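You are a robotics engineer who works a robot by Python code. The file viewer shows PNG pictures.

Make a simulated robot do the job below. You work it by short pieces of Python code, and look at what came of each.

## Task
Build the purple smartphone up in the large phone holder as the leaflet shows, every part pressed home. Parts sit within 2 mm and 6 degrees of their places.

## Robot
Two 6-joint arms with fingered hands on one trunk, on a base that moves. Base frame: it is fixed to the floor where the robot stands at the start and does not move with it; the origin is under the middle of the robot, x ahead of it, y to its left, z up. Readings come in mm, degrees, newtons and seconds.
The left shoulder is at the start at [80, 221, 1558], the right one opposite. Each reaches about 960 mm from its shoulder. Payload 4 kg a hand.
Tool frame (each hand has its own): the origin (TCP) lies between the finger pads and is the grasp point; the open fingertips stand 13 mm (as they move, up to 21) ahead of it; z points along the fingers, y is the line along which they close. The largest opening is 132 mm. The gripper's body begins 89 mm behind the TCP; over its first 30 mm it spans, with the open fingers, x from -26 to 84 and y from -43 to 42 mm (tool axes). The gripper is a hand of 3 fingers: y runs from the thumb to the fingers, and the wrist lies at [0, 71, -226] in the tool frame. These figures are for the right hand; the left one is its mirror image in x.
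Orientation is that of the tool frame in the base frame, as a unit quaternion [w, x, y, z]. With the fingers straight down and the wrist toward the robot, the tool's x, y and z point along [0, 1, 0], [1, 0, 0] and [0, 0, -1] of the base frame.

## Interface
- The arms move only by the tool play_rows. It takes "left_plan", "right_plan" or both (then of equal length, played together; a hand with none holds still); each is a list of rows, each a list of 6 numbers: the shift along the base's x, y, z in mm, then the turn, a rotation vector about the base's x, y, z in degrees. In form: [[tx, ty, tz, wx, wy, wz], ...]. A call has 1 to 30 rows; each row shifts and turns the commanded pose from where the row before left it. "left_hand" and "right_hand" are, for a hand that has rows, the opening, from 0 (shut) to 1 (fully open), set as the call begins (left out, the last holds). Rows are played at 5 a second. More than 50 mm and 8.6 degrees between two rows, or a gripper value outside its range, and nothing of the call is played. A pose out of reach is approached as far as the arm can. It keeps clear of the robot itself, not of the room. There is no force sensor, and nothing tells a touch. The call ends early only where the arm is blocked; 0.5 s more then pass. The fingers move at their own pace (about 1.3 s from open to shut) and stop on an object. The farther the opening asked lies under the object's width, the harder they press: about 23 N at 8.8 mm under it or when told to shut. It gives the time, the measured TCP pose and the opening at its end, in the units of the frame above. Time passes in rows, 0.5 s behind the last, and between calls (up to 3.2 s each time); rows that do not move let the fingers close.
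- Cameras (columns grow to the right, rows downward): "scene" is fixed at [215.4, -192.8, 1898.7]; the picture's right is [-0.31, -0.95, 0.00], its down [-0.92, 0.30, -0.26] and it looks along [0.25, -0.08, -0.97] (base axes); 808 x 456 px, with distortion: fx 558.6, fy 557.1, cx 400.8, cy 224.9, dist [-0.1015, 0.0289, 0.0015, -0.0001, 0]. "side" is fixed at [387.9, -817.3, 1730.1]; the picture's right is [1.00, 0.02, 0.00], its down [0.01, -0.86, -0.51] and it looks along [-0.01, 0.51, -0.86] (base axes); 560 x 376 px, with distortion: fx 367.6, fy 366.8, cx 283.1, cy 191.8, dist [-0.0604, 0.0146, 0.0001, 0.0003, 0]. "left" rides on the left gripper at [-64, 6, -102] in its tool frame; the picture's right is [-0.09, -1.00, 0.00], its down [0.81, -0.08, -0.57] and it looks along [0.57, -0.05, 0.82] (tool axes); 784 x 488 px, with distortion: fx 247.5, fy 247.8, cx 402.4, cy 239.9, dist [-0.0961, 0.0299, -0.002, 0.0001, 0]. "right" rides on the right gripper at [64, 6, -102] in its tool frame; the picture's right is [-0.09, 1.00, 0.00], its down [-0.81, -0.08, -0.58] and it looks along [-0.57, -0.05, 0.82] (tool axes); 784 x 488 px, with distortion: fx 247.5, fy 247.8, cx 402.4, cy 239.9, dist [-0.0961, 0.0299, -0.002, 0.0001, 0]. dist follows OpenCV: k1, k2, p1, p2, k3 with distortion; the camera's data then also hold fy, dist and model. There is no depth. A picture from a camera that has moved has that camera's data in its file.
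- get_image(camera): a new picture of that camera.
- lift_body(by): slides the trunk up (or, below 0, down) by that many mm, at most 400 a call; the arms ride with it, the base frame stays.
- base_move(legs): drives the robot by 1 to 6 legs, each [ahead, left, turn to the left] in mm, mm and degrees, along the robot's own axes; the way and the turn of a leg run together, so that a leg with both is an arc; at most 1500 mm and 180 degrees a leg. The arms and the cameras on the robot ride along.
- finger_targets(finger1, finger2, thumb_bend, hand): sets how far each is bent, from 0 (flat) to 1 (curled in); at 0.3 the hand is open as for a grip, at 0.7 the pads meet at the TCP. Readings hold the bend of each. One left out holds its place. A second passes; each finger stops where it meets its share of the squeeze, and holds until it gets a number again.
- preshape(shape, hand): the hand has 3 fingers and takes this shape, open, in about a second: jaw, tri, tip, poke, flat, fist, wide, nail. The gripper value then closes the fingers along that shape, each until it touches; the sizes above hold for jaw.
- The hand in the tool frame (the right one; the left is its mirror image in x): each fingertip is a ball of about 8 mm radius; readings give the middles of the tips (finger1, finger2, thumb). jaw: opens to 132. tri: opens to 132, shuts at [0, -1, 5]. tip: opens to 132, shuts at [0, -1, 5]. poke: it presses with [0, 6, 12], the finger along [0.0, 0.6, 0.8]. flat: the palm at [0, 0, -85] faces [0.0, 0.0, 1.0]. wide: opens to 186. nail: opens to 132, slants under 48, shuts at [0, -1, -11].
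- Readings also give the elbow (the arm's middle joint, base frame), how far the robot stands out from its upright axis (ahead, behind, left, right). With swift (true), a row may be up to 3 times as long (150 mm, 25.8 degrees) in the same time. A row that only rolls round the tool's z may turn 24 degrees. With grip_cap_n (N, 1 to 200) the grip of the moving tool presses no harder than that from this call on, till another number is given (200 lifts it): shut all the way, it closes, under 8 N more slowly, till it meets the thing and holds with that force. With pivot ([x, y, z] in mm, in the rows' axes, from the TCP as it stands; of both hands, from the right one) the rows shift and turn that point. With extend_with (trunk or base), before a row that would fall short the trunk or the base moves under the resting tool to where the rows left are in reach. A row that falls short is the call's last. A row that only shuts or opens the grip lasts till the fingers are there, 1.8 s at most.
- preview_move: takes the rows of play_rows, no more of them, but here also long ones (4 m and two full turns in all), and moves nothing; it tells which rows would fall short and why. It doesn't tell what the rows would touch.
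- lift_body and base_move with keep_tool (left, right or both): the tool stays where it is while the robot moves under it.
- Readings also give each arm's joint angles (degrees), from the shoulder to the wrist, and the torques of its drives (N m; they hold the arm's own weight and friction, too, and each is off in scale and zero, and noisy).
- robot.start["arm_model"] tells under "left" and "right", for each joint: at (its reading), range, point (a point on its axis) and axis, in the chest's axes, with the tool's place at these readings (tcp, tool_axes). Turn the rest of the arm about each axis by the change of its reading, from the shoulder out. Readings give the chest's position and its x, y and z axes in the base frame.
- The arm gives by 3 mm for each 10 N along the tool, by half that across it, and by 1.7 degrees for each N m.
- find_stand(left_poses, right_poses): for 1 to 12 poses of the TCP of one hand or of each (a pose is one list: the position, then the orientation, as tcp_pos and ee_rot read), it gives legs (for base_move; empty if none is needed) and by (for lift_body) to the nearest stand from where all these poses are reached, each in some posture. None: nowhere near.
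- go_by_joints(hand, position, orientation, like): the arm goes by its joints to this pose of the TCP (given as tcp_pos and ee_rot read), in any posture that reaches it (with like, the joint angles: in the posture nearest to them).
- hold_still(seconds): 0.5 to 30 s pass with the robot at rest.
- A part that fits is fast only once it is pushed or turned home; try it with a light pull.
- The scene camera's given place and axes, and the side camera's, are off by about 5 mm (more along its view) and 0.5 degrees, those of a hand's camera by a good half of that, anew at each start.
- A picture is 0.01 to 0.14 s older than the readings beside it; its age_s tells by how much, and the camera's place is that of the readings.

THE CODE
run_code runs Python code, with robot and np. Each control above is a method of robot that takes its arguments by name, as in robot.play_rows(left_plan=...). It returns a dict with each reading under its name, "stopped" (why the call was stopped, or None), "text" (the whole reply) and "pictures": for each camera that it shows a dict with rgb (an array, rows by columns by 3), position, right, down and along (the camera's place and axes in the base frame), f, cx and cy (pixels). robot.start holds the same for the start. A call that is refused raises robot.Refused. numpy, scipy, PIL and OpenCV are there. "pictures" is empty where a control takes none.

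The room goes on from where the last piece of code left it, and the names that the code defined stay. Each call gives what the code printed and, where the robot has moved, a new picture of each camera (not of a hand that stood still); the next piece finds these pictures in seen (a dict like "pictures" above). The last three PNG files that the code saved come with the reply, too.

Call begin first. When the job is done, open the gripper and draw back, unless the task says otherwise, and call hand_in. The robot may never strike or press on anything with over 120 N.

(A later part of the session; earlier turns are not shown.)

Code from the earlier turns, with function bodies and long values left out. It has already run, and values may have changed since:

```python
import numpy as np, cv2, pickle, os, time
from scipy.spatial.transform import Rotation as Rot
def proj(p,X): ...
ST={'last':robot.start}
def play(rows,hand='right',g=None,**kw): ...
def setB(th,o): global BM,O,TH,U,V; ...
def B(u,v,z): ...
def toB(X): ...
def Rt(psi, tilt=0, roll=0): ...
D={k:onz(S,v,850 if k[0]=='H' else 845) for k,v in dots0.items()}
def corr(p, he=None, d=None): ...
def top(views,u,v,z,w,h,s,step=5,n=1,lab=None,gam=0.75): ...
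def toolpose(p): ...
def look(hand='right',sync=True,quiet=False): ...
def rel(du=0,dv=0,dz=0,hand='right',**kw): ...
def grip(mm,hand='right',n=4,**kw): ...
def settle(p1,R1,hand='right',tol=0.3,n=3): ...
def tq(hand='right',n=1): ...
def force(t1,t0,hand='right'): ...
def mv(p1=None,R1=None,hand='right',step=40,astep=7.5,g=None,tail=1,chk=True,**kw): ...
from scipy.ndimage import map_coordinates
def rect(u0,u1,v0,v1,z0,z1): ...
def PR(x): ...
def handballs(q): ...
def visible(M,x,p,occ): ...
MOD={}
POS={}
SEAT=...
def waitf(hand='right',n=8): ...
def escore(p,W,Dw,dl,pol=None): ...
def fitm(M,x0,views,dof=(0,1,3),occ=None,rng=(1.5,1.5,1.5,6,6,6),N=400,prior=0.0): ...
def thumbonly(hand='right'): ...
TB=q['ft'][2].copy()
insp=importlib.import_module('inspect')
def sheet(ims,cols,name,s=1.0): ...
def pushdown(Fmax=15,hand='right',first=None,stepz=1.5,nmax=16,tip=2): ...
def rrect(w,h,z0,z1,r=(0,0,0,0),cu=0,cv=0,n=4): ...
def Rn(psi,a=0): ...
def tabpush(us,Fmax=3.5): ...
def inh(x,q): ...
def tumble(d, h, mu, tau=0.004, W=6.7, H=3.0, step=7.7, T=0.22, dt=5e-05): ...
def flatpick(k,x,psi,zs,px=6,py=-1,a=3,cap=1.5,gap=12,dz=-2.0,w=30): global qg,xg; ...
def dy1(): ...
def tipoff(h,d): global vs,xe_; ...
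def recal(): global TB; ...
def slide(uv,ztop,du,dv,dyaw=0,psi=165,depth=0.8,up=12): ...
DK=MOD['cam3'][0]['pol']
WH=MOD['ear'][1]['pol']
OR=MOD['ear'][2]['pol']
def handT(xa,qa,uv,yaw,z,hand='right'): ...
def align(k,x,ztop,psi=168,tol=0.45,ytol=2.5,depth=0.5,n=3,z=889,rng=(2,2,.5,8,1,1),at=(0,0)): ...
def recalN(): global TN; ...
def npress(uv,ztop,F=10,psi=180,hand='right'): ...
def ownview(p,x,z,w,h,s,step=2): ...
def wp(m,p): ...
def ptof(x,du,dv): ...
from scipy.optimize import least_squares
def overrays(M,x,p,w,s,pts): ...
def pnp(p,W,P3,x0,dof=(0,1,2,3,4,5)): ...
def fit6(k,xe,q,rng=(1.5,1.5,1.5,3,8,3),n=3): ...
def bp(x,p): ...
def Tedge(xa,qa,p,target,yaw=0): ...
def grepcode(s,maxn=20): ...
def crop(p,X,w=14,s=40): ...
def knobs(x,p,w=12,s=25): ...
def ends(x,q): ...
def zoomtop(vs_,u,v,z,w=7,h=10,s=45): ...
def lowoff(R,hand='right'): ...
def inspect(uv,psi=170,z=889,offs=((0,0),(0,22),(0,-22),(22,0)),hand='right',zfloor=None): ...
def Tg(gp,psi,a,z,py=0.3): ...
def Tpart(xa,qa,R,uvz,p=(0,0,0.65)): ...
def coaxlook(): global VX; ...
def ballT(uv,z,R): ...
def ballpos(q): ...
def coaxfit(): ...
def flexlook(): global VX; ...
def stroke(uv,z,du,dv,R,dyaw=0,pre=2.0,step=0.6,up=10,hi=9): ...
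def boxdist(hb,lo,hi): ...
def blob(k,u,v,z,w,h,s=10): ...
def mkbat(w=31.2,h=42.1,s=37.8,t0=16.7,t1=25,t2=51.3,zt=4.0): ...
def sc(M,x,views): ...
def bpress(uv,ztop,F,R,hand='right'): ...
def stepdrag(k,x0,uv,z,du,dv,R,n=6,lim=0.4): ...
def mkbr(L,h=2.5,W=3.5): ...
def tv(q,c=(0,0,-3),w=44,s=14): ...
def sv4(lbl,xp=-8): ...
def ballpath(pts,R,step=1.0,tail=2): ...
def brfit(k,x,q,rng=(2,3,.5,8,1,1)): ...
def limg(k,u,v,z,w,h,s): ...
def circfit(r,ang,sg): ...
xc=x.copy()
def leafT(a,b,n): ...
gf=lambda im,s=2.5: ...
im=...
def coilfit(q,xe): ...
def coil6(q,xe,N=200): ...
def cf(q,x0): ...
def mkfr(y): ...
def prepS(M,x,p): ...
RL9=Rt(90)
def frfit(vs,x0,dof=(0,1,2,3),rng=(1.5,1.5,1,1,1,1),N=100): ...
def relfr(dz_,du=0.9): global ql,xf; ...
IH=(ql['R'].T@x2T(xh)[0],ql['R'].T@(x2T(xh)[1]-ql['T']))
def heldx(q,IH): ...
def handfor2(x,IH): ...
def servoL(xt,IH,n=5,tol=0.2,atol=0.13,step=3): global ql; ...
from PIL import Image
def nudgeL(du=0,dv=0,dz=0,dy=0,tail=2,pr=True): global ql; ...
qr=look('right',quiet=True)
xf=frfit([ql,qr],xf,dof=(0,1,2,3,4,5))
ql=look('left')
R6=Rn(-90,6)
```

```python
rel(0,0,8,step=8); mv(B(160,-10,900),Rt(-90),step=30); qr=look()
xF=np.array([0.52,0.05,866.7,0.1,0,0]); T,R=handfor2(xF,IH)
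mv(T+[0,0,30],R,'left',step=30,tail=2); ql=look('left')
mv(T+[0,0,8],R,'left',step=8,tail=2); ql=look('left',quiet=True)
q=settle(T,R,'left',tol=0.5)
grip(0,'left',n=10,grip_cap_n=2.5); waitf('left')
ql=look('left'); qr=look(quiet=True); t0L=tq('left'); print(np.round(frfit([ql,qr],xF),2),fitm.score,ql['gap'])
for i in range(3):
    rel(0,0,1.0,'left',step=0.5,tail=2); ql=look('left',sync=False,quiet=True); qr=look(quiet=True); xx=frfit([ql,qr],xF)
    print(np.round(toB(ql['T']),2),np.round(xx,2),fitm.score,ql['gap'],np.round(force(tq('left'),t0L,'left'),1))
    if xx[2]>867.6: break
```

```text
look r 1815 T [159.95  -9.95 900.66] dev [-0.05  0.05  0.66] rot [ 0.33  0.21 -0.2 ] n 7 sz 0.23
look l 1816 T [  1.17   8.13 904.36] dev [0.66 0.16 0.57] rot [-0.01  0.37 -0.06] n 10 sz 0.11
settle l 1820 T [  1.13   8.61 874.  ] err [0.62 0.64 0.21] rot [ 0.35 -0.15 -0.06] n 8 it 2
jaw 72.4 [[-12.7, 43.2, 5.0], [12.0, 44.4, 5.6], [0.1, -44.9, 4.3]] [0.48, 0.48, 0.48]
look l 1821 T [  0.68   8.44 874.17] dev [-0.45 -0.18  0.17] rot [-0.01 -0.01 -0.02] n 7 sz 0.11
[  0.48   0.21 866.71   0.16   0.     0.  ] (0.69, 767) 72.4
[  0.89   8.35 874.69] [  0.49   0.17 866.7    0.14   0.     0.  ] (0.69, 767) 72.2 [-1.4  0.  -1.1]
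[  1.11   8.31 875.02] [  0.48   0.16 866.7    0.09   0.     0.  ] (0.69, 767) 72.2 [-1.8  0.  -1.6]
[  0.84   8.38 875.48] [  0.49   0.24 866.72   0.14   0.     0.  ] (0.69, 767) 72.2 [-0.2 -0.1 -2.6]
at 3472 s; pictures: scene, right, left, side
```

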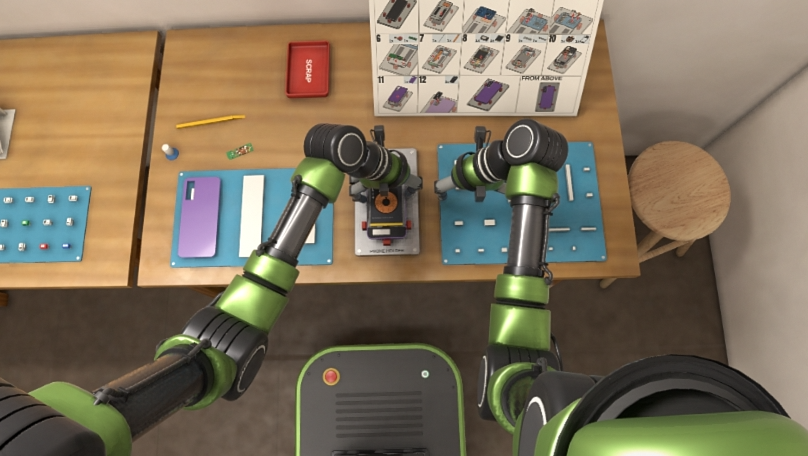

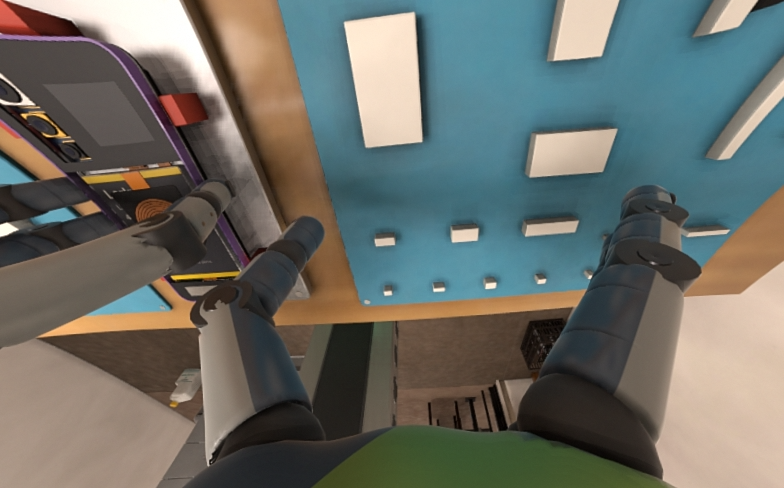

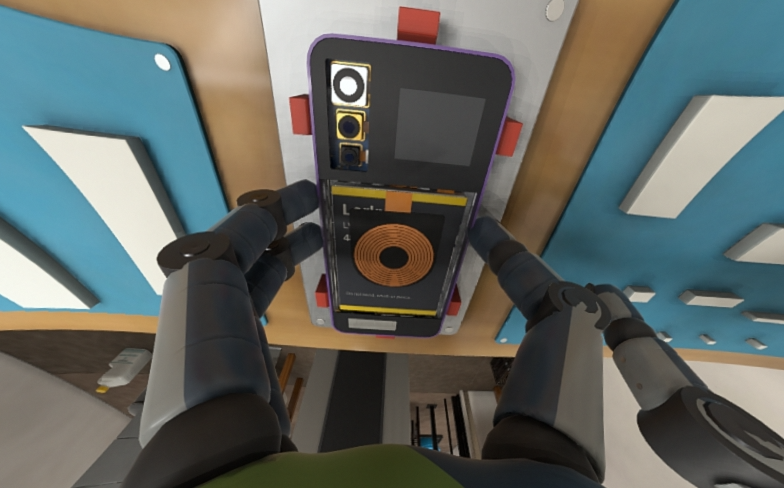

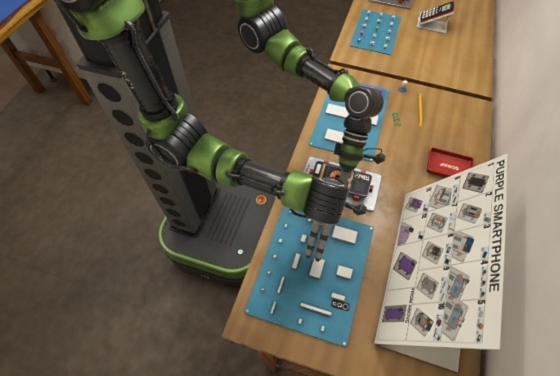

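```python
rel(0,0,1.0,'left',step=0.5,tail=2); ql=look('left',sync=False,quiet=True); qr=look(quiet=True); xx=frfit([ql,qr],xF)
print(np.round(toB(ql['T']),2),np.round(xx,2),fitm.score,ql['gap'],np.round(force(tq('left'),t0L,'left'),1))
rel(0,0,-3.5,'left',step=1.5,tail=1)
grip(90,'left',n=8,grip_cap_n=20); waitf('left')
rel(0,0,35,'left',step=10); ql=look('left'); qr=look(quiet=True); xF=frfit([ql,qr],xF,dof=(0,1,2,3,4,5)); print(np.round(xF,2)); POS['frame']=xF.copy()
vF=[ql,qr]
mv(B(-200,0,910),RL9,'left',step=35); look('left',quiet=True)
mv(B(-368,-20,900),RL9,'left',step=35,tail=2); ql=look('left')
```

```text
[  0.75   8.42 876.77] [  0.5    0.23 866.7    0.16   0.     0.  ] (0.69, 767) 72.3 [ 0.2  0.3 -2.5]
jaw 89.4 [[-12.3, 52.9, 5.0], [11.8, 53.3, 5.1], [0.0, -53.9, 3.9]] [0.43, 0.43, 0.43]
look l 1831 T [  1.21   7.95 909.99] dev [ 0.53 -0.49  0.32] rot [ 0.03  0.02 -0.1 ] n 11 sz 0.10
[  0.48   0.12 866.69   0.09  -0.09   0.12]
look l 1834 T [-368.76  -19.14  899.27] dev [-0.76  0.86 -0.73] rot [-0.08  0.03  0.34] n 1 sz 0.39
at 3483 s; pictures: scene, left, side
```

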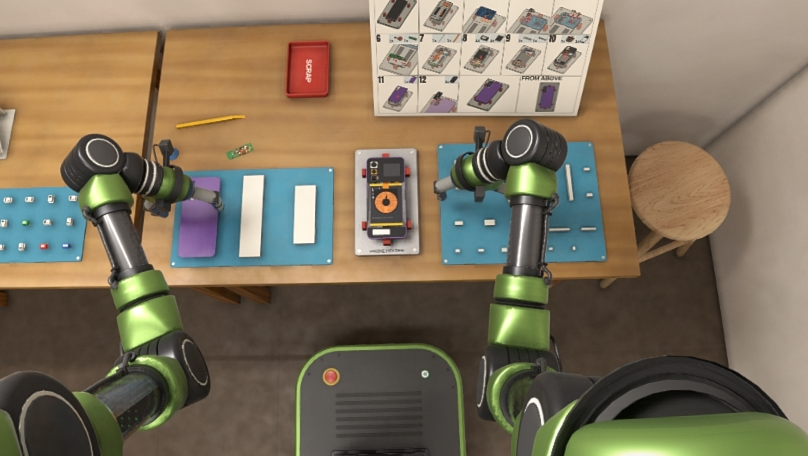

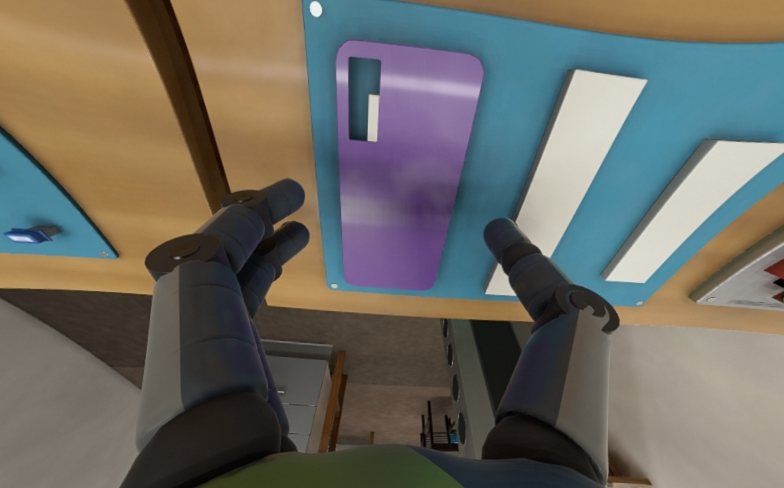

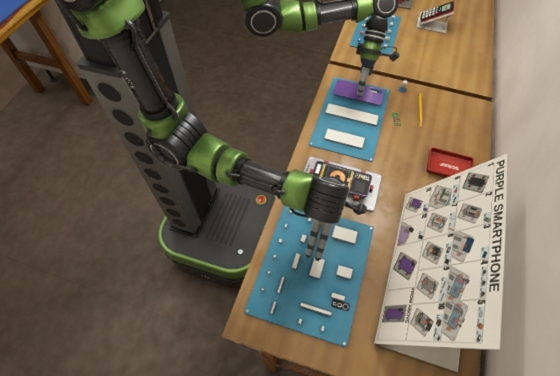

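```python
vC=[ql]
for (u,v,z) in [(-340,-20,885),(-310,-40,880),(-290,-10,875),(-330,-70,885),(-368,-60,885),(-368,10,885)]:
    mv(B(u,v,z),RL9,'left',step=25,tail=2); vC.append(look('left'))
sheet([p['rgb'] for p in vC[1:]],2,'/tmp/a.png')
```

```text
look l 1835 T [-337.57  -20.48  885.4 ] dev [ 2.43 -0.48  0.4 ] rot [-0.1   0.11 -0.26] n 1 sz 0.38
look l 1836 T [-310.85  -38.54  879.89] dev [-0.85  1.46 -0.11] rot [ 0.17 -0.15  0.33] n 1 sz 0.37
look l 1837 T [-289.99  -11.61  874.73] dev [ 0.01 -1.61 -0.27] rot [ 0.02 -0.14 -0.33] n 0 sz 0.55
look l 1838 T [-328.93  -68.73  886.22] dev [1.07 1.27 1.22] rot [0.22 0.21 0.15] n 1 sz 0.38
look l 1839 T [-369.57  -60.38  885.14] dev [-1.57 -0.38  0.14] rot [-0.36 -0.28 -0.09] n 1 sz 0.38
look l 1840 T [-367.27    9.66  884.54] dev [ 0.73 -0.34 -0.46] rot [ 0.07  0.18 -0.01] n 1 sz 0.39
at 3489 s; pictures: scene, left, side, a.png
```

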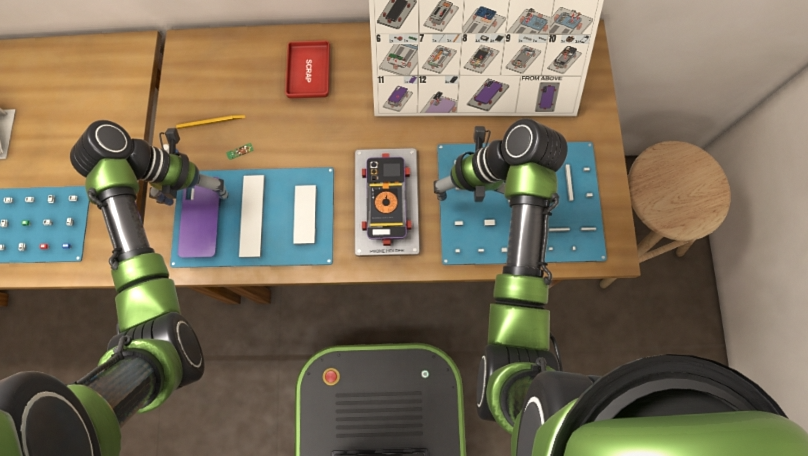

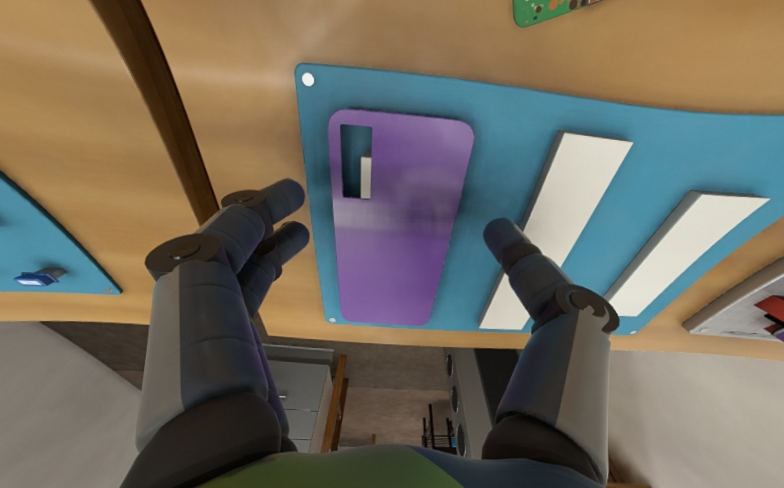

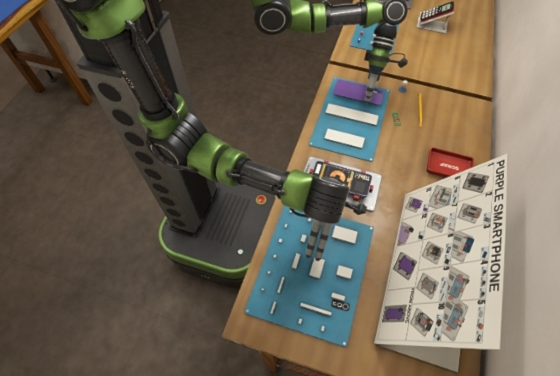

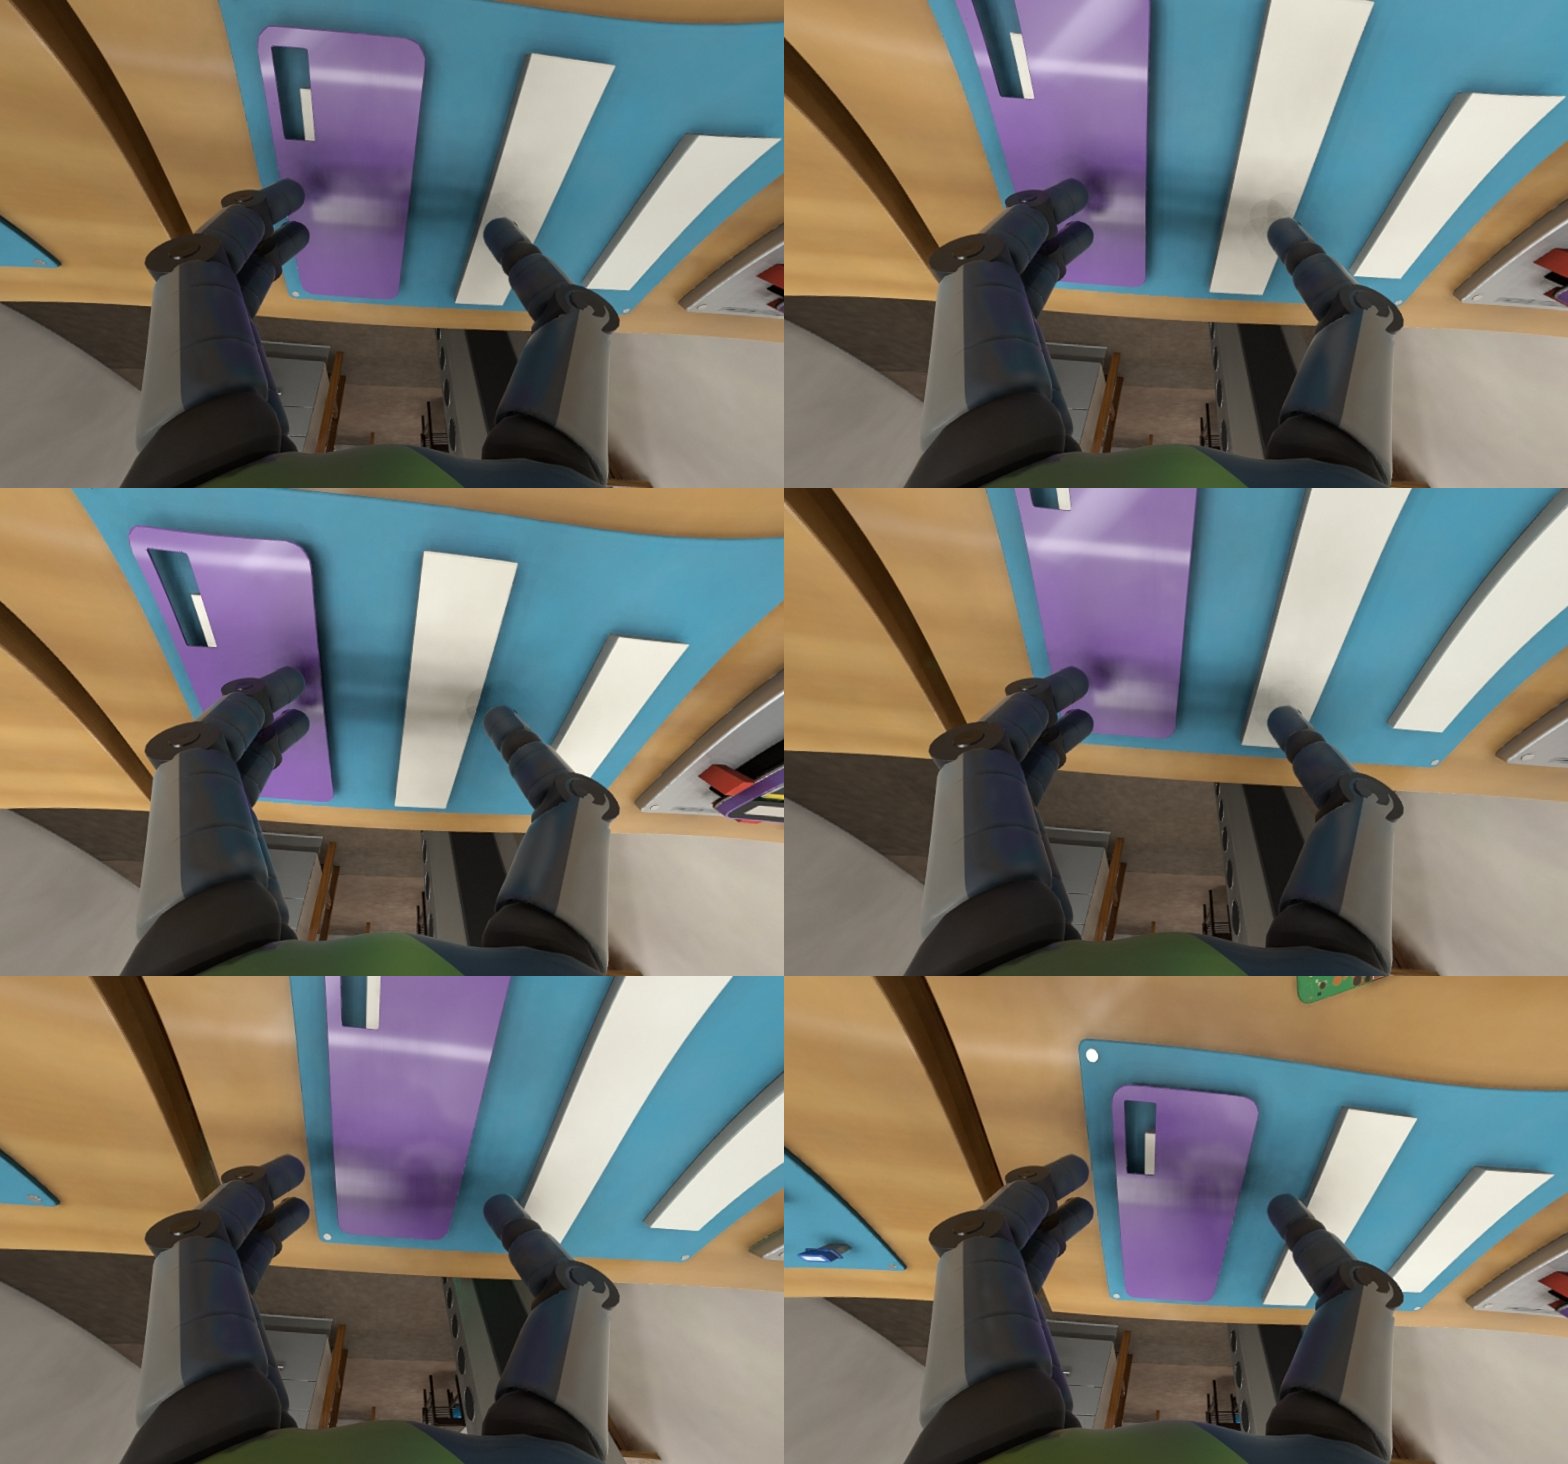

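```python
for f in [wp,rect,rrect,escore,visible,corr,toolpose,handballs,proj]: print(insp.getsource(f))
print(DK,WH,OR, D.keys())
print([(k,np.round(toB(v),1)) for k,v in D.items()])
im=top(vC[0],-300,-15,851.9,260,220,5,step=10); im.save('/tmp/a.png') if hasattr(im,'save') else Image.fromarray(im).save('/tmp/a.png')
```

```text
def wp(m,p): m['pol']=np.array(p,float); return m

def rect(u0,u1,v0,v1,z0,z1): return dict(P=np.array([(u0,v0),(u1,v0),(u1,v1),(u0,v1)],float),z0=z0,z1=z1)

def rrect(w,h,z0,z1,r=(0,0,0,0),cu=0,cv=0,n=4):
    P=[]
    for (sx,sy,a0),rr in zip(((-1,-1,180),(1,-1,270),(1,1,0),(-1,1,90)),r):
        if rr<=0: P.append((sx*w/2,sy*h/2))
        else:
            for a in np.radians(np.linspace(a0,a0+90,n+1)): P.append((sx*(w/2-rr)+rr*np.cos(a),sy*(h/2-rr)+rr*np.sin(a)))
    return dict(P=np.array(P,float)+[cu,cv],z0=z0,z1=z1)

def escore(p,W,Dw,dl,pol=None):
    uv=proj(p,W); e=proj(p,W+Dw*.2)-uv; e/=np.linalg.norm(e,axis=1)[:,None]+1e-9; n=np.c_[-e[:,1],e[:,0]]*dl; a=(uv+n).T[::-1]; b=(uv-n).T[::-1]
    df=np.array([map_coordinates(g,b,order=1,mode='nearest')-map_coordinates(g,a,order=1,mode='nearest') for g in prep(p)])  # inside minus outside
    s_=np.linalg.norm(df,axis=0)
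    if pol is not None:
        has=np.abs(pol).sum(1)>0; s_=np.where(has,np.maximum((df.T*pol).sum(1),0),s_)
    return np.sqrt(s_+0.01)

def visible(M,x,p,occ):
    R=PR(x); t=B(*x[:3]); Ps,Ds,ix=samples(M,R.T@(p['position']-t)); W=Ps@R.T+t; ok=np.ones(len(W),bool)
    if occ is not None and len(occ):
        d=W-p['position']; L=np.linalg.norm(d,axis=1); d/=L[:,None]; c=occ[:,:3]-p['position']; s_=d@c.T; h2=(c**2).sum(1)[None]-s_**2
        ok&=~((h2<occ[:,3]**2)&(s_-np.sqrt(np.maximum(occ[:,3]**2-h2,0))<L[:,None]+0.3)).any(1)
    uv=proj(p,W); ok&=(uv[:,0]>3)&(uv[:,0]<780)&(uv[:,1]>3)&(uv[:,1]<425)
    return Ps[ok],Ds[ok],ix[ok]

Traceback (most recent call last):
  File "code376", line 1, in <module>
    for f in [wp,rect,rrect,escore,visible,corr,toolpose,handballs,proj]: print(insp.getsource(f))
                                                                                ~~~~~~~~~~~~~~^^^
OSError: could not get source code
at 3489 s; pictures: none, as the robot has not moved
```

```python
print(DK,WH,OR)
print([(k,np.round(toB(v),1)) for k,v in D.items()])
sheet([top(vC[0],-300,-15,851.9,270,220,5,step=10)],1,'/tmp/a.png')
```

```text
[-0.58 -0.58 -0.58] [0.58 0.58 0.58] [ 0.8  0.1 -0.6]
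[('Rfl', array([112.1, 112.5, 844.7])), ('Rnl', array([ 112. , -122.6,  844.7])), ('Rnr', array([ 417.4, -122.7,  844.8])), ('Rfr', array([417.6, 112.6, 844.7])), ('Lfr', array([-111.2,   67.6,  844.9])), ('Lnr', array([-111.3, -117.5,  844.8])), ('Hfl', array([-52.7, 100.6, 851.1])), ('Hfr', array([ 53.4, 100.6, 850.9])), ('Hnl', array([ -52.7, -100.7,  851. ])), ('Hnr', array([  53.3, -100.7,  850.9])), ('Lnl', array([-418.3, -121.1,  840.6])), ('Lfl', array([-416.3,   67.8,  844.7]))]
at 3489 s; pictures: a.png
```

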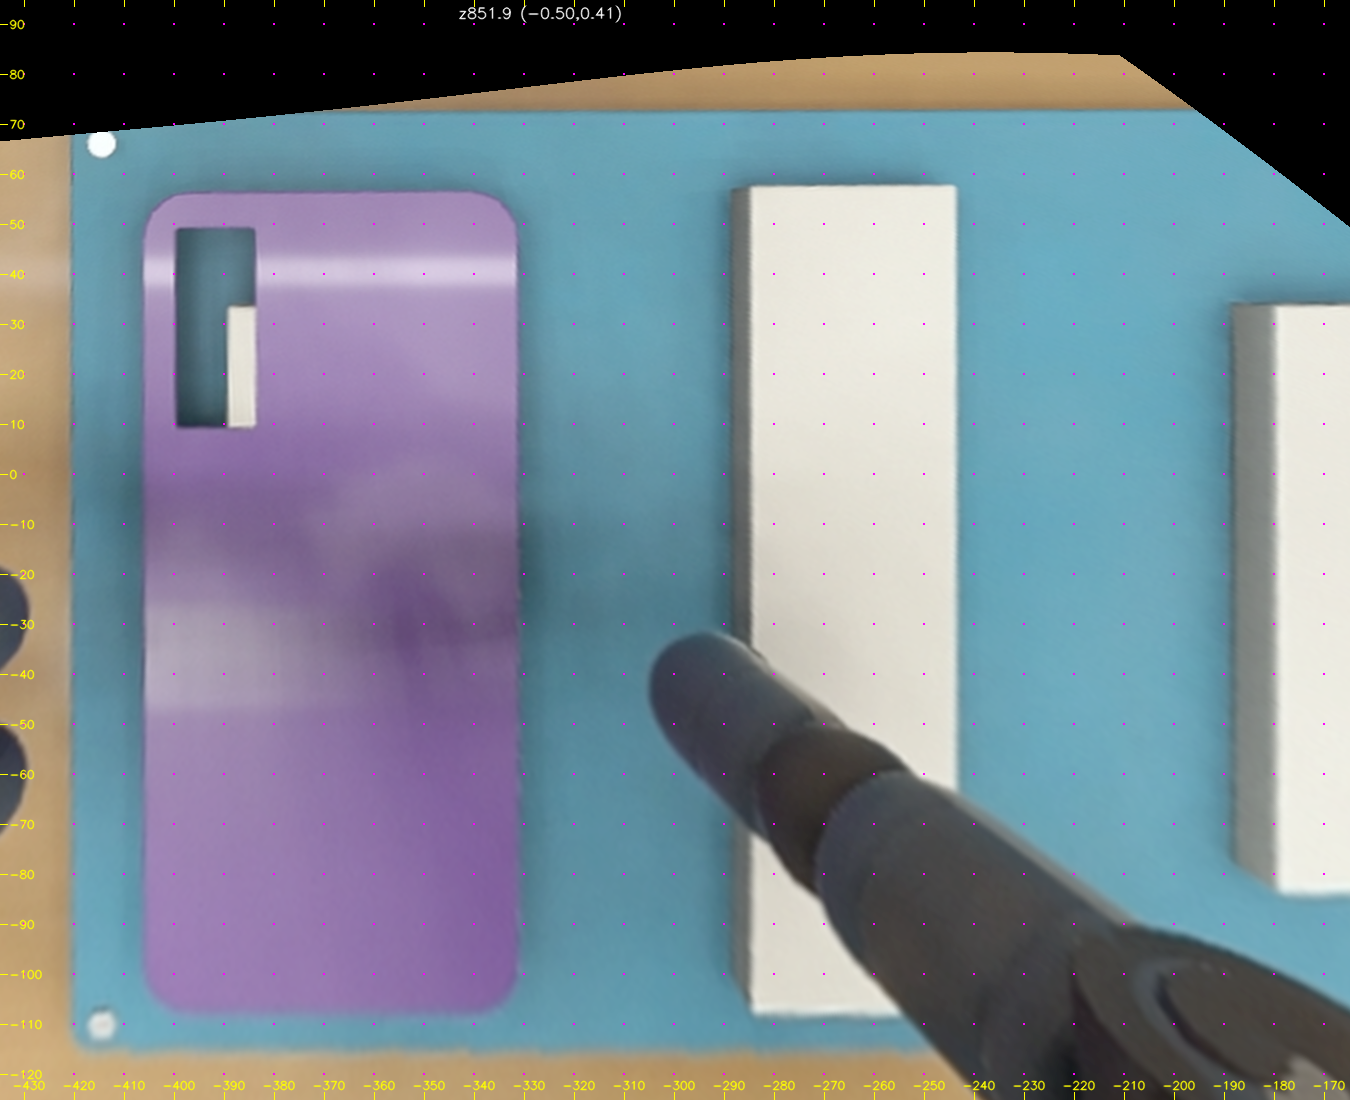

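```python
for (u,v,z) in [(-300,10,905),(-240,10,905),(-200,-10,905)]:
    mv(B(u,v,z),RL9,'left',step=30,tail=2); vC.append(look('left'))
def edgeobs(p,W,Dw,pol,rngpx=2.5,occ=None):
    # returns ok, target image point, image normal
    uv=proj(p,W); e=proj(p,W+Dw*.2)-uv; e/=np.linalg.norm(e,axis=1)[:,None]+1e-9; n=np.c_[-e[:,1],e[:,0]]
    ok=(uv[:,0]>6)&(uv[:,0]<777)&(uv[:,1]>6)&(uv[:,1]<420)
    if occ is not None:
        d=W-p['position']; L=np.linalg.norm(d,axis=1); d/=L[:,None]; c=occ[:,:3]-p['position']; s_=d@c.T; h2=(c**2).sum(1)[None]-s_**2
        ok&=~((h2<(occ[:,3]+2.5)**2)).any(1)
    if 'sm' not in p: p['sm']=[cv2.GaussianBlur(p['rgb'][...,k].astype(np.float32),(0,0),0.6) for k in range(3)]
    ts=np.arange(-rngpx,rngpx+.01,0.125); G=np.zeros((len(W),len(ts)))
    for al in (-1.5,0,1.5):
        P=uv[:,None,:]+n[:,None,:]*ts[None,:,None]+e[:,None,:]*al
        for k in range(3):
            a=(P+n[:,None,:]*.5); b=(P-n[:,None,:]*.5)
            G+=pol[k]*(map_coordinates(p['sm'][k],[b[...,1],b[...,0]],order=1,mode='nearest')-map_coordinates(p['sm'][k],[a[...,1],a[...,0]],order=1,mode='nearest'))/3
    G=np.maximum(G,0); m=G.max(1); j=G.argmax(1); ok&=(m>6)&(j>2)&(j<len(ts)-3)
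    w=np.maximum(G-0.55*m[:,None],0)*(np.abs(ts[None]-ts[j][:,None])<1.6); t=(w*ts).sum(1)/(w.sum(1)+1e-9)
    return ok,uv+n*t[:,None],n
def polysamp(P,K):
    out=[];ds=[]
    for i in range(len(P)):
        a,b=P[i],P[(i+1)%len(P)]; k=K[i]
        for t in (np.arange(k)+.7)/(k+.4): out.append(a+(b-a)*t); ds.append((b-a)/np.linalg.norm(b-a))
    return np.array(out),np.array(ds)
PU=np.array([0.75,-0.55,0.3])
def geomL(g):
    cu,cv,yaw,zt,w,h,h0,h1,h2,h3=g[:10]; c,s=np.cos(np.radians(yaw)),np.sin(np.radians(yaw)); Rz=np.array([[c,-s],[s,c]]); out=[]
    P=[];Dd=[]
    for t in np.linspace(-1,1,22): P+=[(w/2,t*66),(-w/2,t*66)]; Dd+=[(0,1),(0,-1)]
    for t in np.linspace(-1,1,12): P+=[(t*23,h/2),(t*23,-h/2)]; Dd+=[(-1,0),(1,0)]
    out.append((np.array(P)@Rz.T+[cu,cv],np.array(Dd,float)@Rz.T,zt,PU))
    for k in (10,15):
        u0,u1,v0,v1,z=g[k:k+5]; P,Dd=polysamp(np.array([(u0,v0),(u1,v0),(u1,v1),(u0,v1)]),[7,16,7,16]); out.append((P,Dd,z,np.array([.7,.5,.4])))
    return [(B(0,0,z)+P[:,:1]*U+P[:,1:]*V,Dd[:,:1]*U+Dd[:,1:]*V,pol) for P,Dd,z,pol in out]
g0=np.array([-368.6,-25.5,0,852.9,74.4,163.5,0,0,0,0, -284.7,-243.5,-108,58,851.9, -179.5,-138,-84,34,851.9])
def shiftcam(p,d):
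    q={k:p[k] for k in p if k not in()}; Rm=Rot.from_rotvec(np.radians(d[3:])).as_matrix()
    q['position']=p['position']+d[:3]
    for k in('right','down','along'): q[k]=Rm@np.array(p[k])
    return q
print([k for k in vC[0].keys()])
g=g0.copy(); dd=np.zeros((len(vC),6))
for p in vC: p['occ']=handballs(p); edgeobs(p,np.array([B(0,0,850)]),np.array([U]),PU)
for it,rp in enumerate((4,2.5,2)):
    OB=[]
    for p,d in zip(vC,dd):
        q=shiftcam(p,d); OB.append([edgeobs(q,W,Dw,pol,rp,p['occ']) for W,Dw,pol in geomL(g)])
    def f(x):
        gg=x[:20]; G=geomL(gg); r=[(gg[6:10])*1.0,[(gg[14]-851.9)/.3,(gg[19]-851.9)/.3]]
        for i,(p,ob) in enumerate(zip(vC,OB)):
            d=x[20+6*i:26+6*i]; q=shiftcam(p,d)
            for (W,Dw,pol),(ok,t,n) in zip(G,ob):
                e=((proj(q,W[ok])-t[ok])*n[ok]).sum(1)/0.4; r.append(np.sign(e)*np.sqrt(np.log1p(e*e)))
            sg=0.25 if p['n']>=5 else 0.6
            r.append(d/np.array([sg]*3+[.08]*3))
        return np.concatenate(r)
    so=least_squares(f,np.r_[g,dd.ravel()]); g=so.x[:20]; dd=so.x[20:].reshape(-1,6)
    print(np.round(g,2),len(so.fun),np.sqrt(np.mean(so.fun**2)))
print(np.round(np.sqrt(np.diag(np.linalg.inv(so.jac.T@so.jac)))[:20],2))
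print(np.round(np.c_[dd[:,:3]@BM,dd[:,3:]@BM],2))
```

```text
look l 1841 T [-300.17    9.26  904.13] dev [-0.17 -0.74 -0.87] rot [ 0.11  0.1  -0.06] n 1 sz 0.42
look l 1842 T [-239.13   10.47  905.02] dev [0.87 0.47 0.02] rot [-0.03  0.15 -0.13] n 6 sz 0.28
look l 1843 T [-200.19  -10.17  906.12] dev [-0.19 -0.17  1.12] rot [ 0.09  0.22 -0.14] n 7 sz 0.24
['position', 'right', 'down', 'along', 'f', 'cx', 'cy', 'fy', 'dist', 'model', 'age_s', 'rgb', 'tcp', 'Rt', 'tips', 'q', 'cam', 'id', 'mask', 'raw', 'd', 'T', 'R', 'n', 'sig', 'est', 'tq', 'gap', 'dev']
[-368.61  -25.3     0.01  852.26   74.77  164.17    0.     -0.     -0.      0.   -284.19 -243.18 -108.17   57.89  851.58 -179.33 -138.37  -83.85
   33.8   851.7 ] 1308 0.31019501074975486
[-368.61  -25.31    0.01  852.26   74.77  164.18    0.      0.      0.     -0.   -284.19 -243.18 -108.18   57.88  851.57 -179.32 -138.37  -83.87
   33.79  851.7 ] 1310 0.3061863566318584
[-368.61  -25.31    0.01  852.26   74.77  164.18   -0.      0.     -0.      0.   -284.19 -243.18 -108.18   57.88  851.57 -179.32 -138.37  -83.86
   33.79  851.7 ] 1311 0.30648978784849573
[0.21 0.21 0.03 0.21 0.13 0.27 1.   1.   1.   1.   0.15 0.16 0.3  0.15 0.18 0.21 0.26 0.27 0.16 0.2 ]
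[[ 0.45  0.11  0.22  0.04  0.06 -0.09]
 [ 0.18  0.13 -0.   -0.03  0.08 -0.01]
 [ 0.06 -0.18 -0.45  0.04 -0.09 -0.09]
 [ 0.72  0.66  0.4  -0.01  0.01  0.01]
 [-0.14 -0.07 -0.12  0.03 -0.03  0.01]
 [ 0.74 -0.14 -0.08  0.03  0.06 -0.04]
 [ 0.44  0.26  0.07 -0.03  0.09 -0.03]
 [ 0.6   0.19  0.42 -0.03  0.03  0.02]
 [-0.34 -0.08  0.08  0.02 -0.05  0.09]
 [-0.19 -0.08  0.21  0.05 -0.09  0.08]]
at 3493 s; pictures: scene, left, side
```

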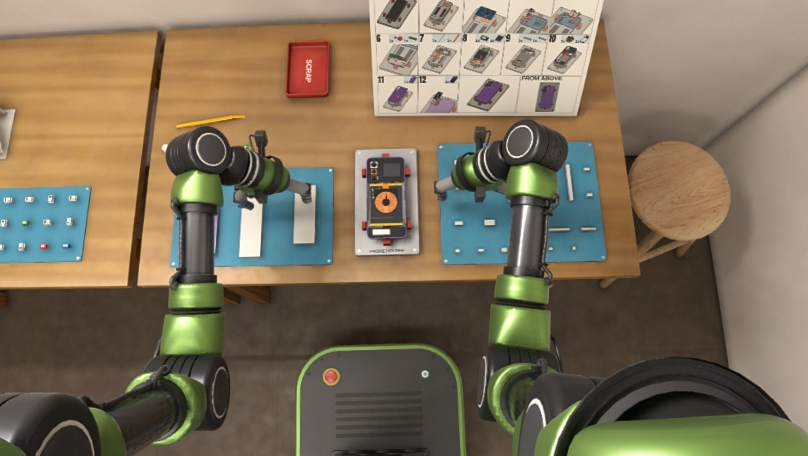

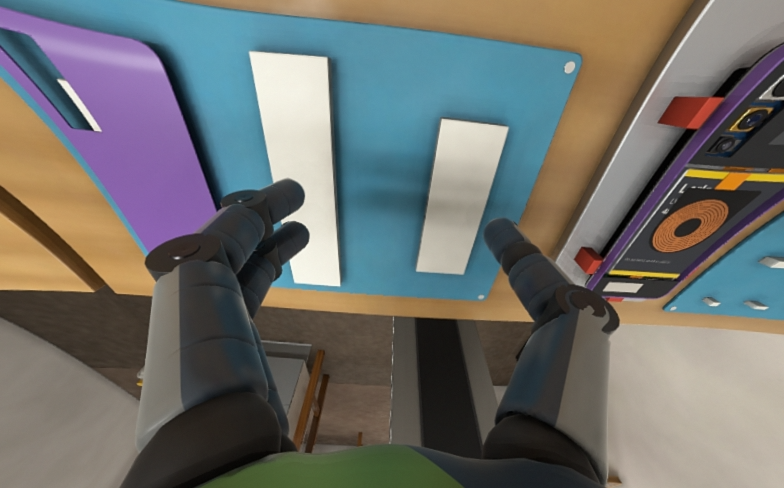

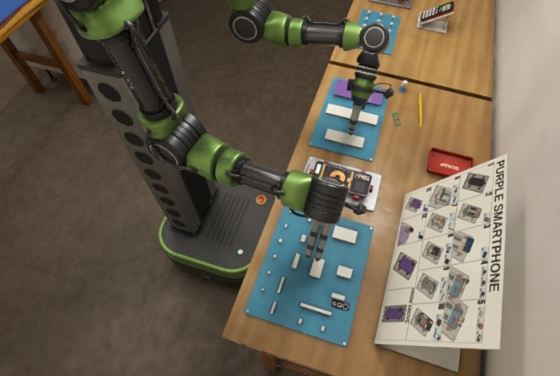

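```python
vCc=[shiftcam(p,d) for p,d in zip(vC,dd)]
CW,CH,CT=74.77,164.18,0.7
hole=[-30.9,-14.8,35,74.9]
def covpts(hole_=True,outer=True):
    out=[];P=[];Dd=[]
    for t in np.linspace(-1,1,26): P+=[(CW/2,t*68),(-CW/2,t*68)]; Dd+=[(0,1),(0,-1)]
    for t in np.linspace(-1,1,16): P+=[(t*24,CH/2),(t*24,-CH/2)]; Dd+=[(-1,0),(1,0)]
    if outer: out.append((np.c_[np.array(P),np.full(len(P),CT)],np.c_[np.array(Dd,float),np.zeros(len(P))],PU))
    if hole_:
        u0,u1,v0,v1=hole; P,Dd=polysamp(np.array([(u0,v0),(u0,v1),(u1,v1),(u1,v0)]),[10,5,10,5]); out.append((np.c_[P,np.full(len(P),CT/2)],np.c_[Dd,np.zeros(len(P))],PU))
    return out
def edgefit(G,x0,views,dof=(0,1,2,3,4,5),rps=(5,2.5,2),sig=(9,9,9,9,.3,.3)):
    x=np.array(x0,float); dof=list(dof); x00=x.copy()
    for p in views:
        if 'occ' not in p: p['occ']=handballs(p) if p['cam'] in('left','right') else None
    for rp in rps:
        R=PR(x);t=B(*x[:3]); OB=[[edgeobs(p,P@R.T+t,Dd@R.T,pol,rp,p['occ']) for P,Dd,pol in G] for p in views]
        def f(y):
            z=x.copy(); z[dof]=y; R=PR(z);t=B(*z[:3]); r=[((z-x00)/np.array(sig))[dof]]
            for p,ob in zip(views,OB):
                for (P,Dd,pol),(ok,tg,n) in zip(G,ob):
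                    if ok.any(): e=((proj(p,P[ok]@R.T+t)-tg[ok])*n[ok]).sum(1)/0.4; r.append(np.sign(e)*np.sqrt(np.log1p(e*e)))
            return np.concatenate(r)
        so=least_squares(f,x[dof]); x[dof]=so.x
    edgefit.q=(len(so.fun),round(float(np.sqrt(np.mean(so.fun**2))),2)); return x
xC=np.array([-368.61,-25.31,851.56,0.01,0,0])
for p in vCc[:2]+vCc[6:7]: print(np.round(edgefit(covpts(False),xC,[p]),2),edgefit.q, np.round(edgefit(covpts(True,False),xC,[p],dof=(0,1)),2),edgefit.q)
mv(B(-368.6,-28.3,885),RL9,'left',step=30,tail=2); ql=look('left')
grip(86,'left',n=5)
def relc(dz,du=0,dv=-3):
    # hand to a pose relative to the cover as seen in the last view
    global ql,xc
    xc=edgefit(covpts(False),xC,[ql]); R=PR(xc); T=B(*xc[:3])+R@np.array([du,dv,CT+dz]); Rr=R@PR(np.zeros(6)).T@RL9
    mv(T,Rr,'left',step=5,tail=2,chk=False); ql=look('left',quiet=True); xc=edgefit(covpts(False),xC,[ql]); R=PR(xc); t=B(*xc[:3])
    tp=(ql['T']+np.array(ql['tips'])@ql['R'].T-t)@R-[0,0,CT/2]
    print('tcp',np.round((ql['T']-t)@R-[0,0,CT],2),'tips',np.round(tp,1).tolist(),edgefit.q,'F',np.round(force(tq('left'),t0L,'left'),1))
ql=look('left',quiet=True); t0L=tq('left')
relc(18); relc(10); t0L=tq('left'); relc(7)
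```

```text
[-368.59  -25.3   851.51    0.05   -0.11   -0.04] (90, 0.29) [-368.79  -25.21  851.56    0.01    0.      0.  ] (24, 0.32)
[-368.62  -25.3   851.48    0.05   -0.09   -0.05] (78, 0.36) [-368.88  -25.13  851.56    0.01    0.      0.  ] (24, 0.35)
[-368.6   -25.3   851.61    0.04    0.06   -0.04] (90, 0.3) [-368.8   -25.5   851.56    0.01    0.      0.  ] (26, 0.57)
look l 1844 T [-369.43  -26.57  885.14] dev [-0.83  1.73  0.14] rot [-0.35 -0.71  0.52] n 1 sz 0.38
tcp [-0.51 -3.01 17.15] tips [[-51.0, 9.6, 12.4], [-50.9, -14.6, 12.2], [52.1, -2.7, 13.5]] (84, 0.39) F [-0.2 -0.   0.9]
tcp [-0.03 -3.42 10.04] tips [[-50.5, 9.1, 5.3], [-50.5, -15.1, 5.1], [52.6, -3.1, 6.4]] (78, 0.34) F [ 0.  -0.4  1.1]
tcp [-0.49 -3.26  7.21] tips [[-51.0, 9.3, 2.5], [-50.9, -14.9, 2.3], [52.1, -2.9, 3.5]] (78, 0.34) F [-0.3  0.3 -0.7]
at 3498 s; pictures: scene, left, side
```

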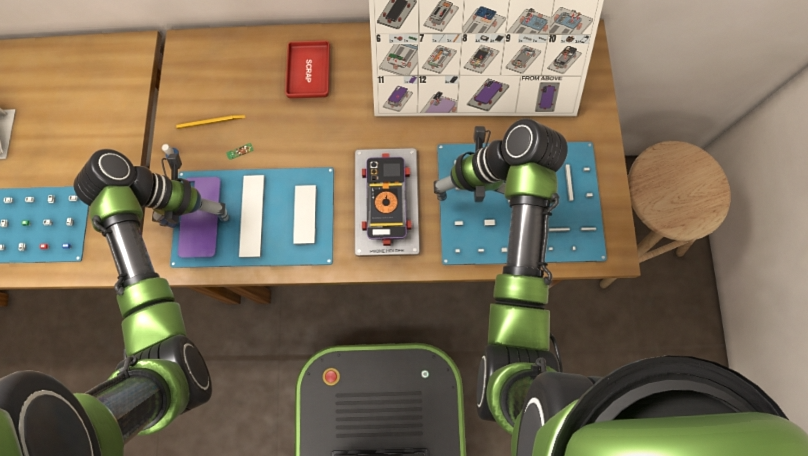

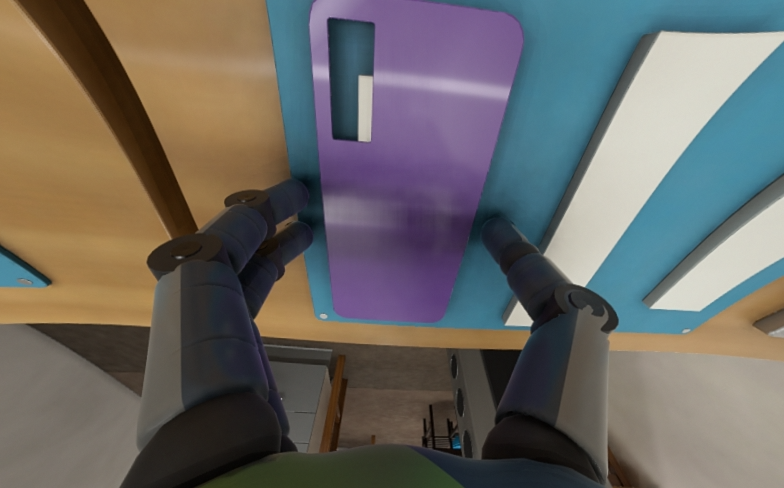

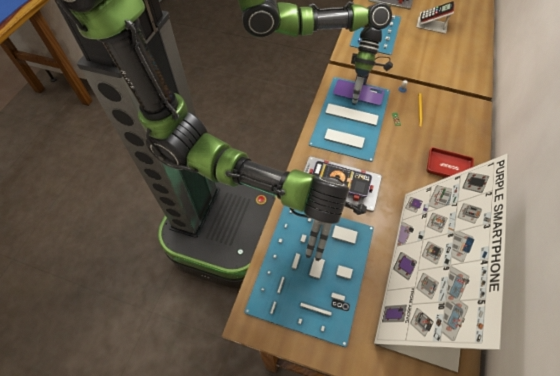

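```python
hole=[-31.1,-15.0,35.1,75.0]
grip(79,'left',n=5); ql=look('left',quiet=True); t0L=tq('left')
relc(5.8); relc(5.0)
def zoomtips(q,name='/tmp/a.png'):
    a=Image.fromarray(q['rgb'][160:280,250:370]).resize((720,720),Image.BICUBIC); b=Image.fromarray(q['rgb'][170:290,430:550]).resize((720,720),Image.BICUBIC)
    sheet([(255*(np.array(i)/255)**0.7) for i in (a,b)],2,name)
zoomtips(ql)
```

```text
tcp [ 0.55 -3.36  6.12] tips [[-45.9, 8.6, 1.9], [-46.1, -15.2, 1.5], [49.7, -3.2, 2.4]] (71, 0.31) F [ 0.1 -0.1  1.7]
tcp [-0.22 -2.58  5.99] tips [[-46.6, 9.4, 1.6], [-46.8, -14.4, 1.1], [49.0, -2.4, 2.4]] (73, 0.33) F [ 0.4 -1.   2.9]
at 3501 s; pictures: scene, left, side, a.png
```

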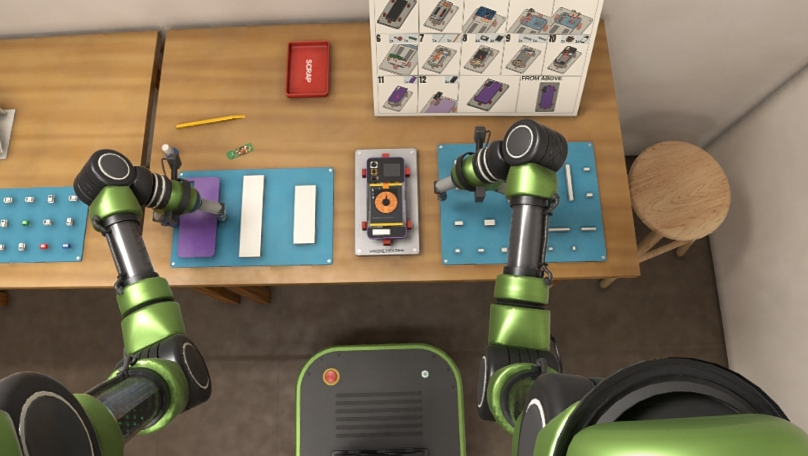

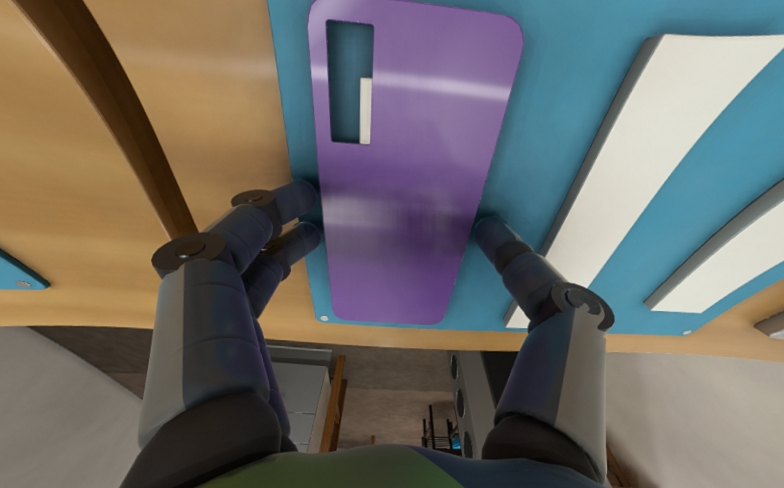

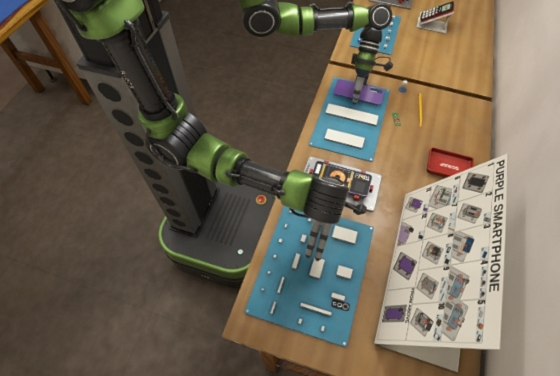

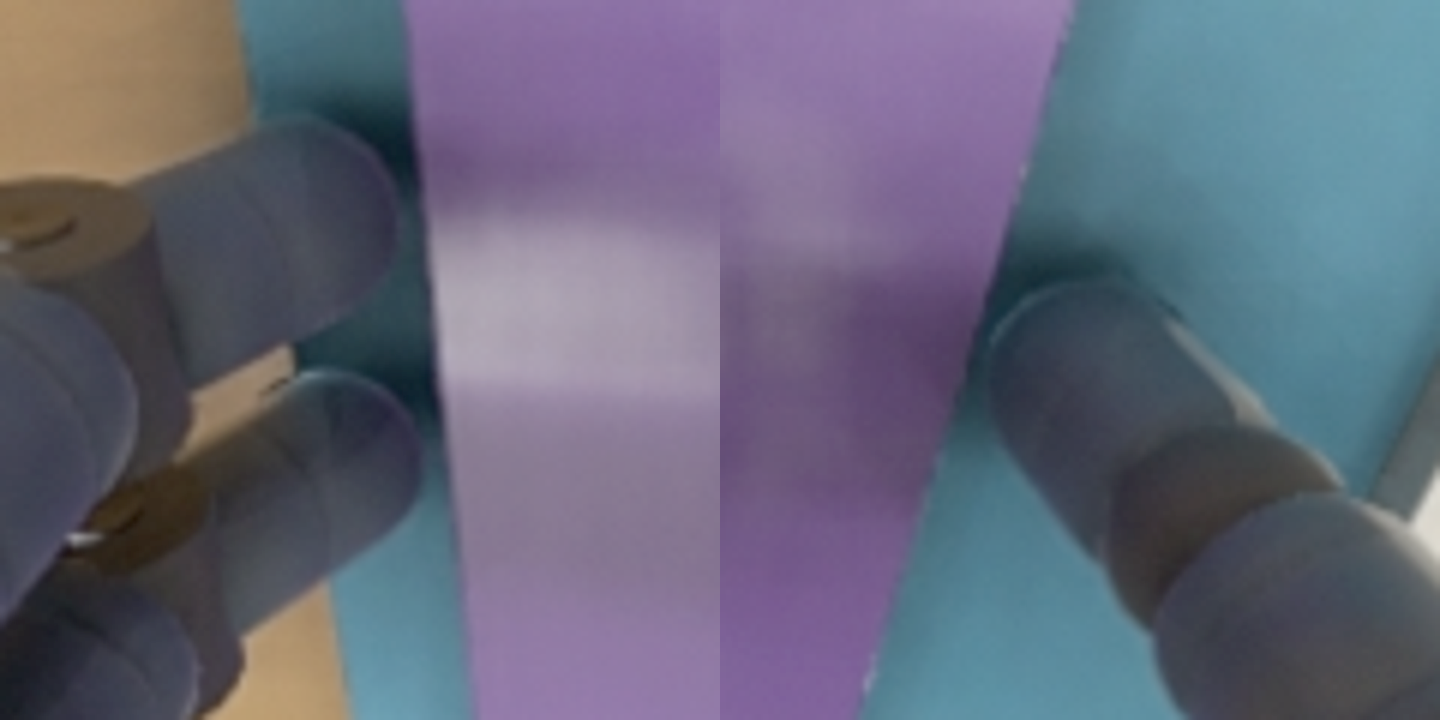

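```python
rel(0,0,1.0,'left',step=1,tail=2,chk=False)
def inhand(q,x0=None):
    global xc
    xc=edgefit(covpts(True),xc if x0 is None else x0,[q],sig=(9,9,9,9,3,3)); R=PR(xc); t=B(*xc[:3])
    tp=(q['T']+np.array(q['tips'])@q['R'].T-t)@R-[0,0,CT/2]; Rr=R.T@q['R']@(PR(np.zeros(6)).T@RL9).T
    print('t %.1f'%ST['last']['time'] if 'time' in ST['last'] else '','cover',np.round(xc,2),'tcp',np.round((q['T']-t)@R-[0,0,CT],2),'rot',np.round(np.degrees(Rot.from_matrix(Rr).as_rotvec()),2),'tipz',np.round(tp[:,2],1),q['gap'],edgefit.q)
ql=look('left',quiet=True); inhand(ql)
grip(0,'left',n=10,grip_cap_n=2); waitf('left')
ql=look('left',quiet=True); inhand(ql)
rel(0,0,3,'left',step=1,tail=1,chk=False)
for i in range(4):
    ql=look('left',quiet=True,sync=False); inhand(ql); play([[0]*6]*3,'left')
zoomtips(ql)
```

```text
t 3501.8 cover [-371.16  -25.4   851.76   -0.03    0.02    0.07] tcp [-0.32 -2.36  6.02] rot [-0.06 -0.23 -0.02] tipz [1.5 1.1 2.6] 78.7 (96, 0.39)
jaw 72.7 [[-11.9, 43.9, 5.5], [11.3, 44.1, 5.2], [-0.4, -45.0, 4.7]] [0.48, 0.48, 0.48]
t 3504.9 cover [-370.94  -24.82  852.09    0.04   -0.01    0.14] tcp [-0.05 -2.43  6.  ] rot [-0.03 -0.4  -0.07] tipz [0.5 0.8 2. ] 72.7 (91, 0.43)
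t 3506.0 cover [-369.49  -26.11  853.17    0.05    0.33    0.36] tcp [-0.19 -2.33  6.55] rot [-0.38 -0.78 -0.03] tipz [0.7 1.2 2.8] 72.7 (93, 0.49)
t 3506.6 cover [-369.94  -26.55  852.8    -0.      0.36    0.52] tcp [-0.23 -2.32  6.53] rot [-0.39 -0.89 -0.04] tipz [0.6 1.1 2.9] 72.7 (93, 0.5)
t 3507.3 cover [-369.46  -25.99  853.27    0.06    0.34    0.45] tcp [-0.23 -2.32  6.52] rot [-0.39 -0.87 -0.04] tipz [0.6 1.1 2.8] 72.7 (94, 0.51)
t 3508.0 cover [-369.95  -26.54  852.8    -0.      0.34    0.47] tcp [-0.21 -2.33  6.53] rot [-0.38 -0.84 -0.04] tipz [0.7 1.1 2.8] 72.7 (93, 0.49)
at 3509 s; pictures: scene, left, side, a.png
```

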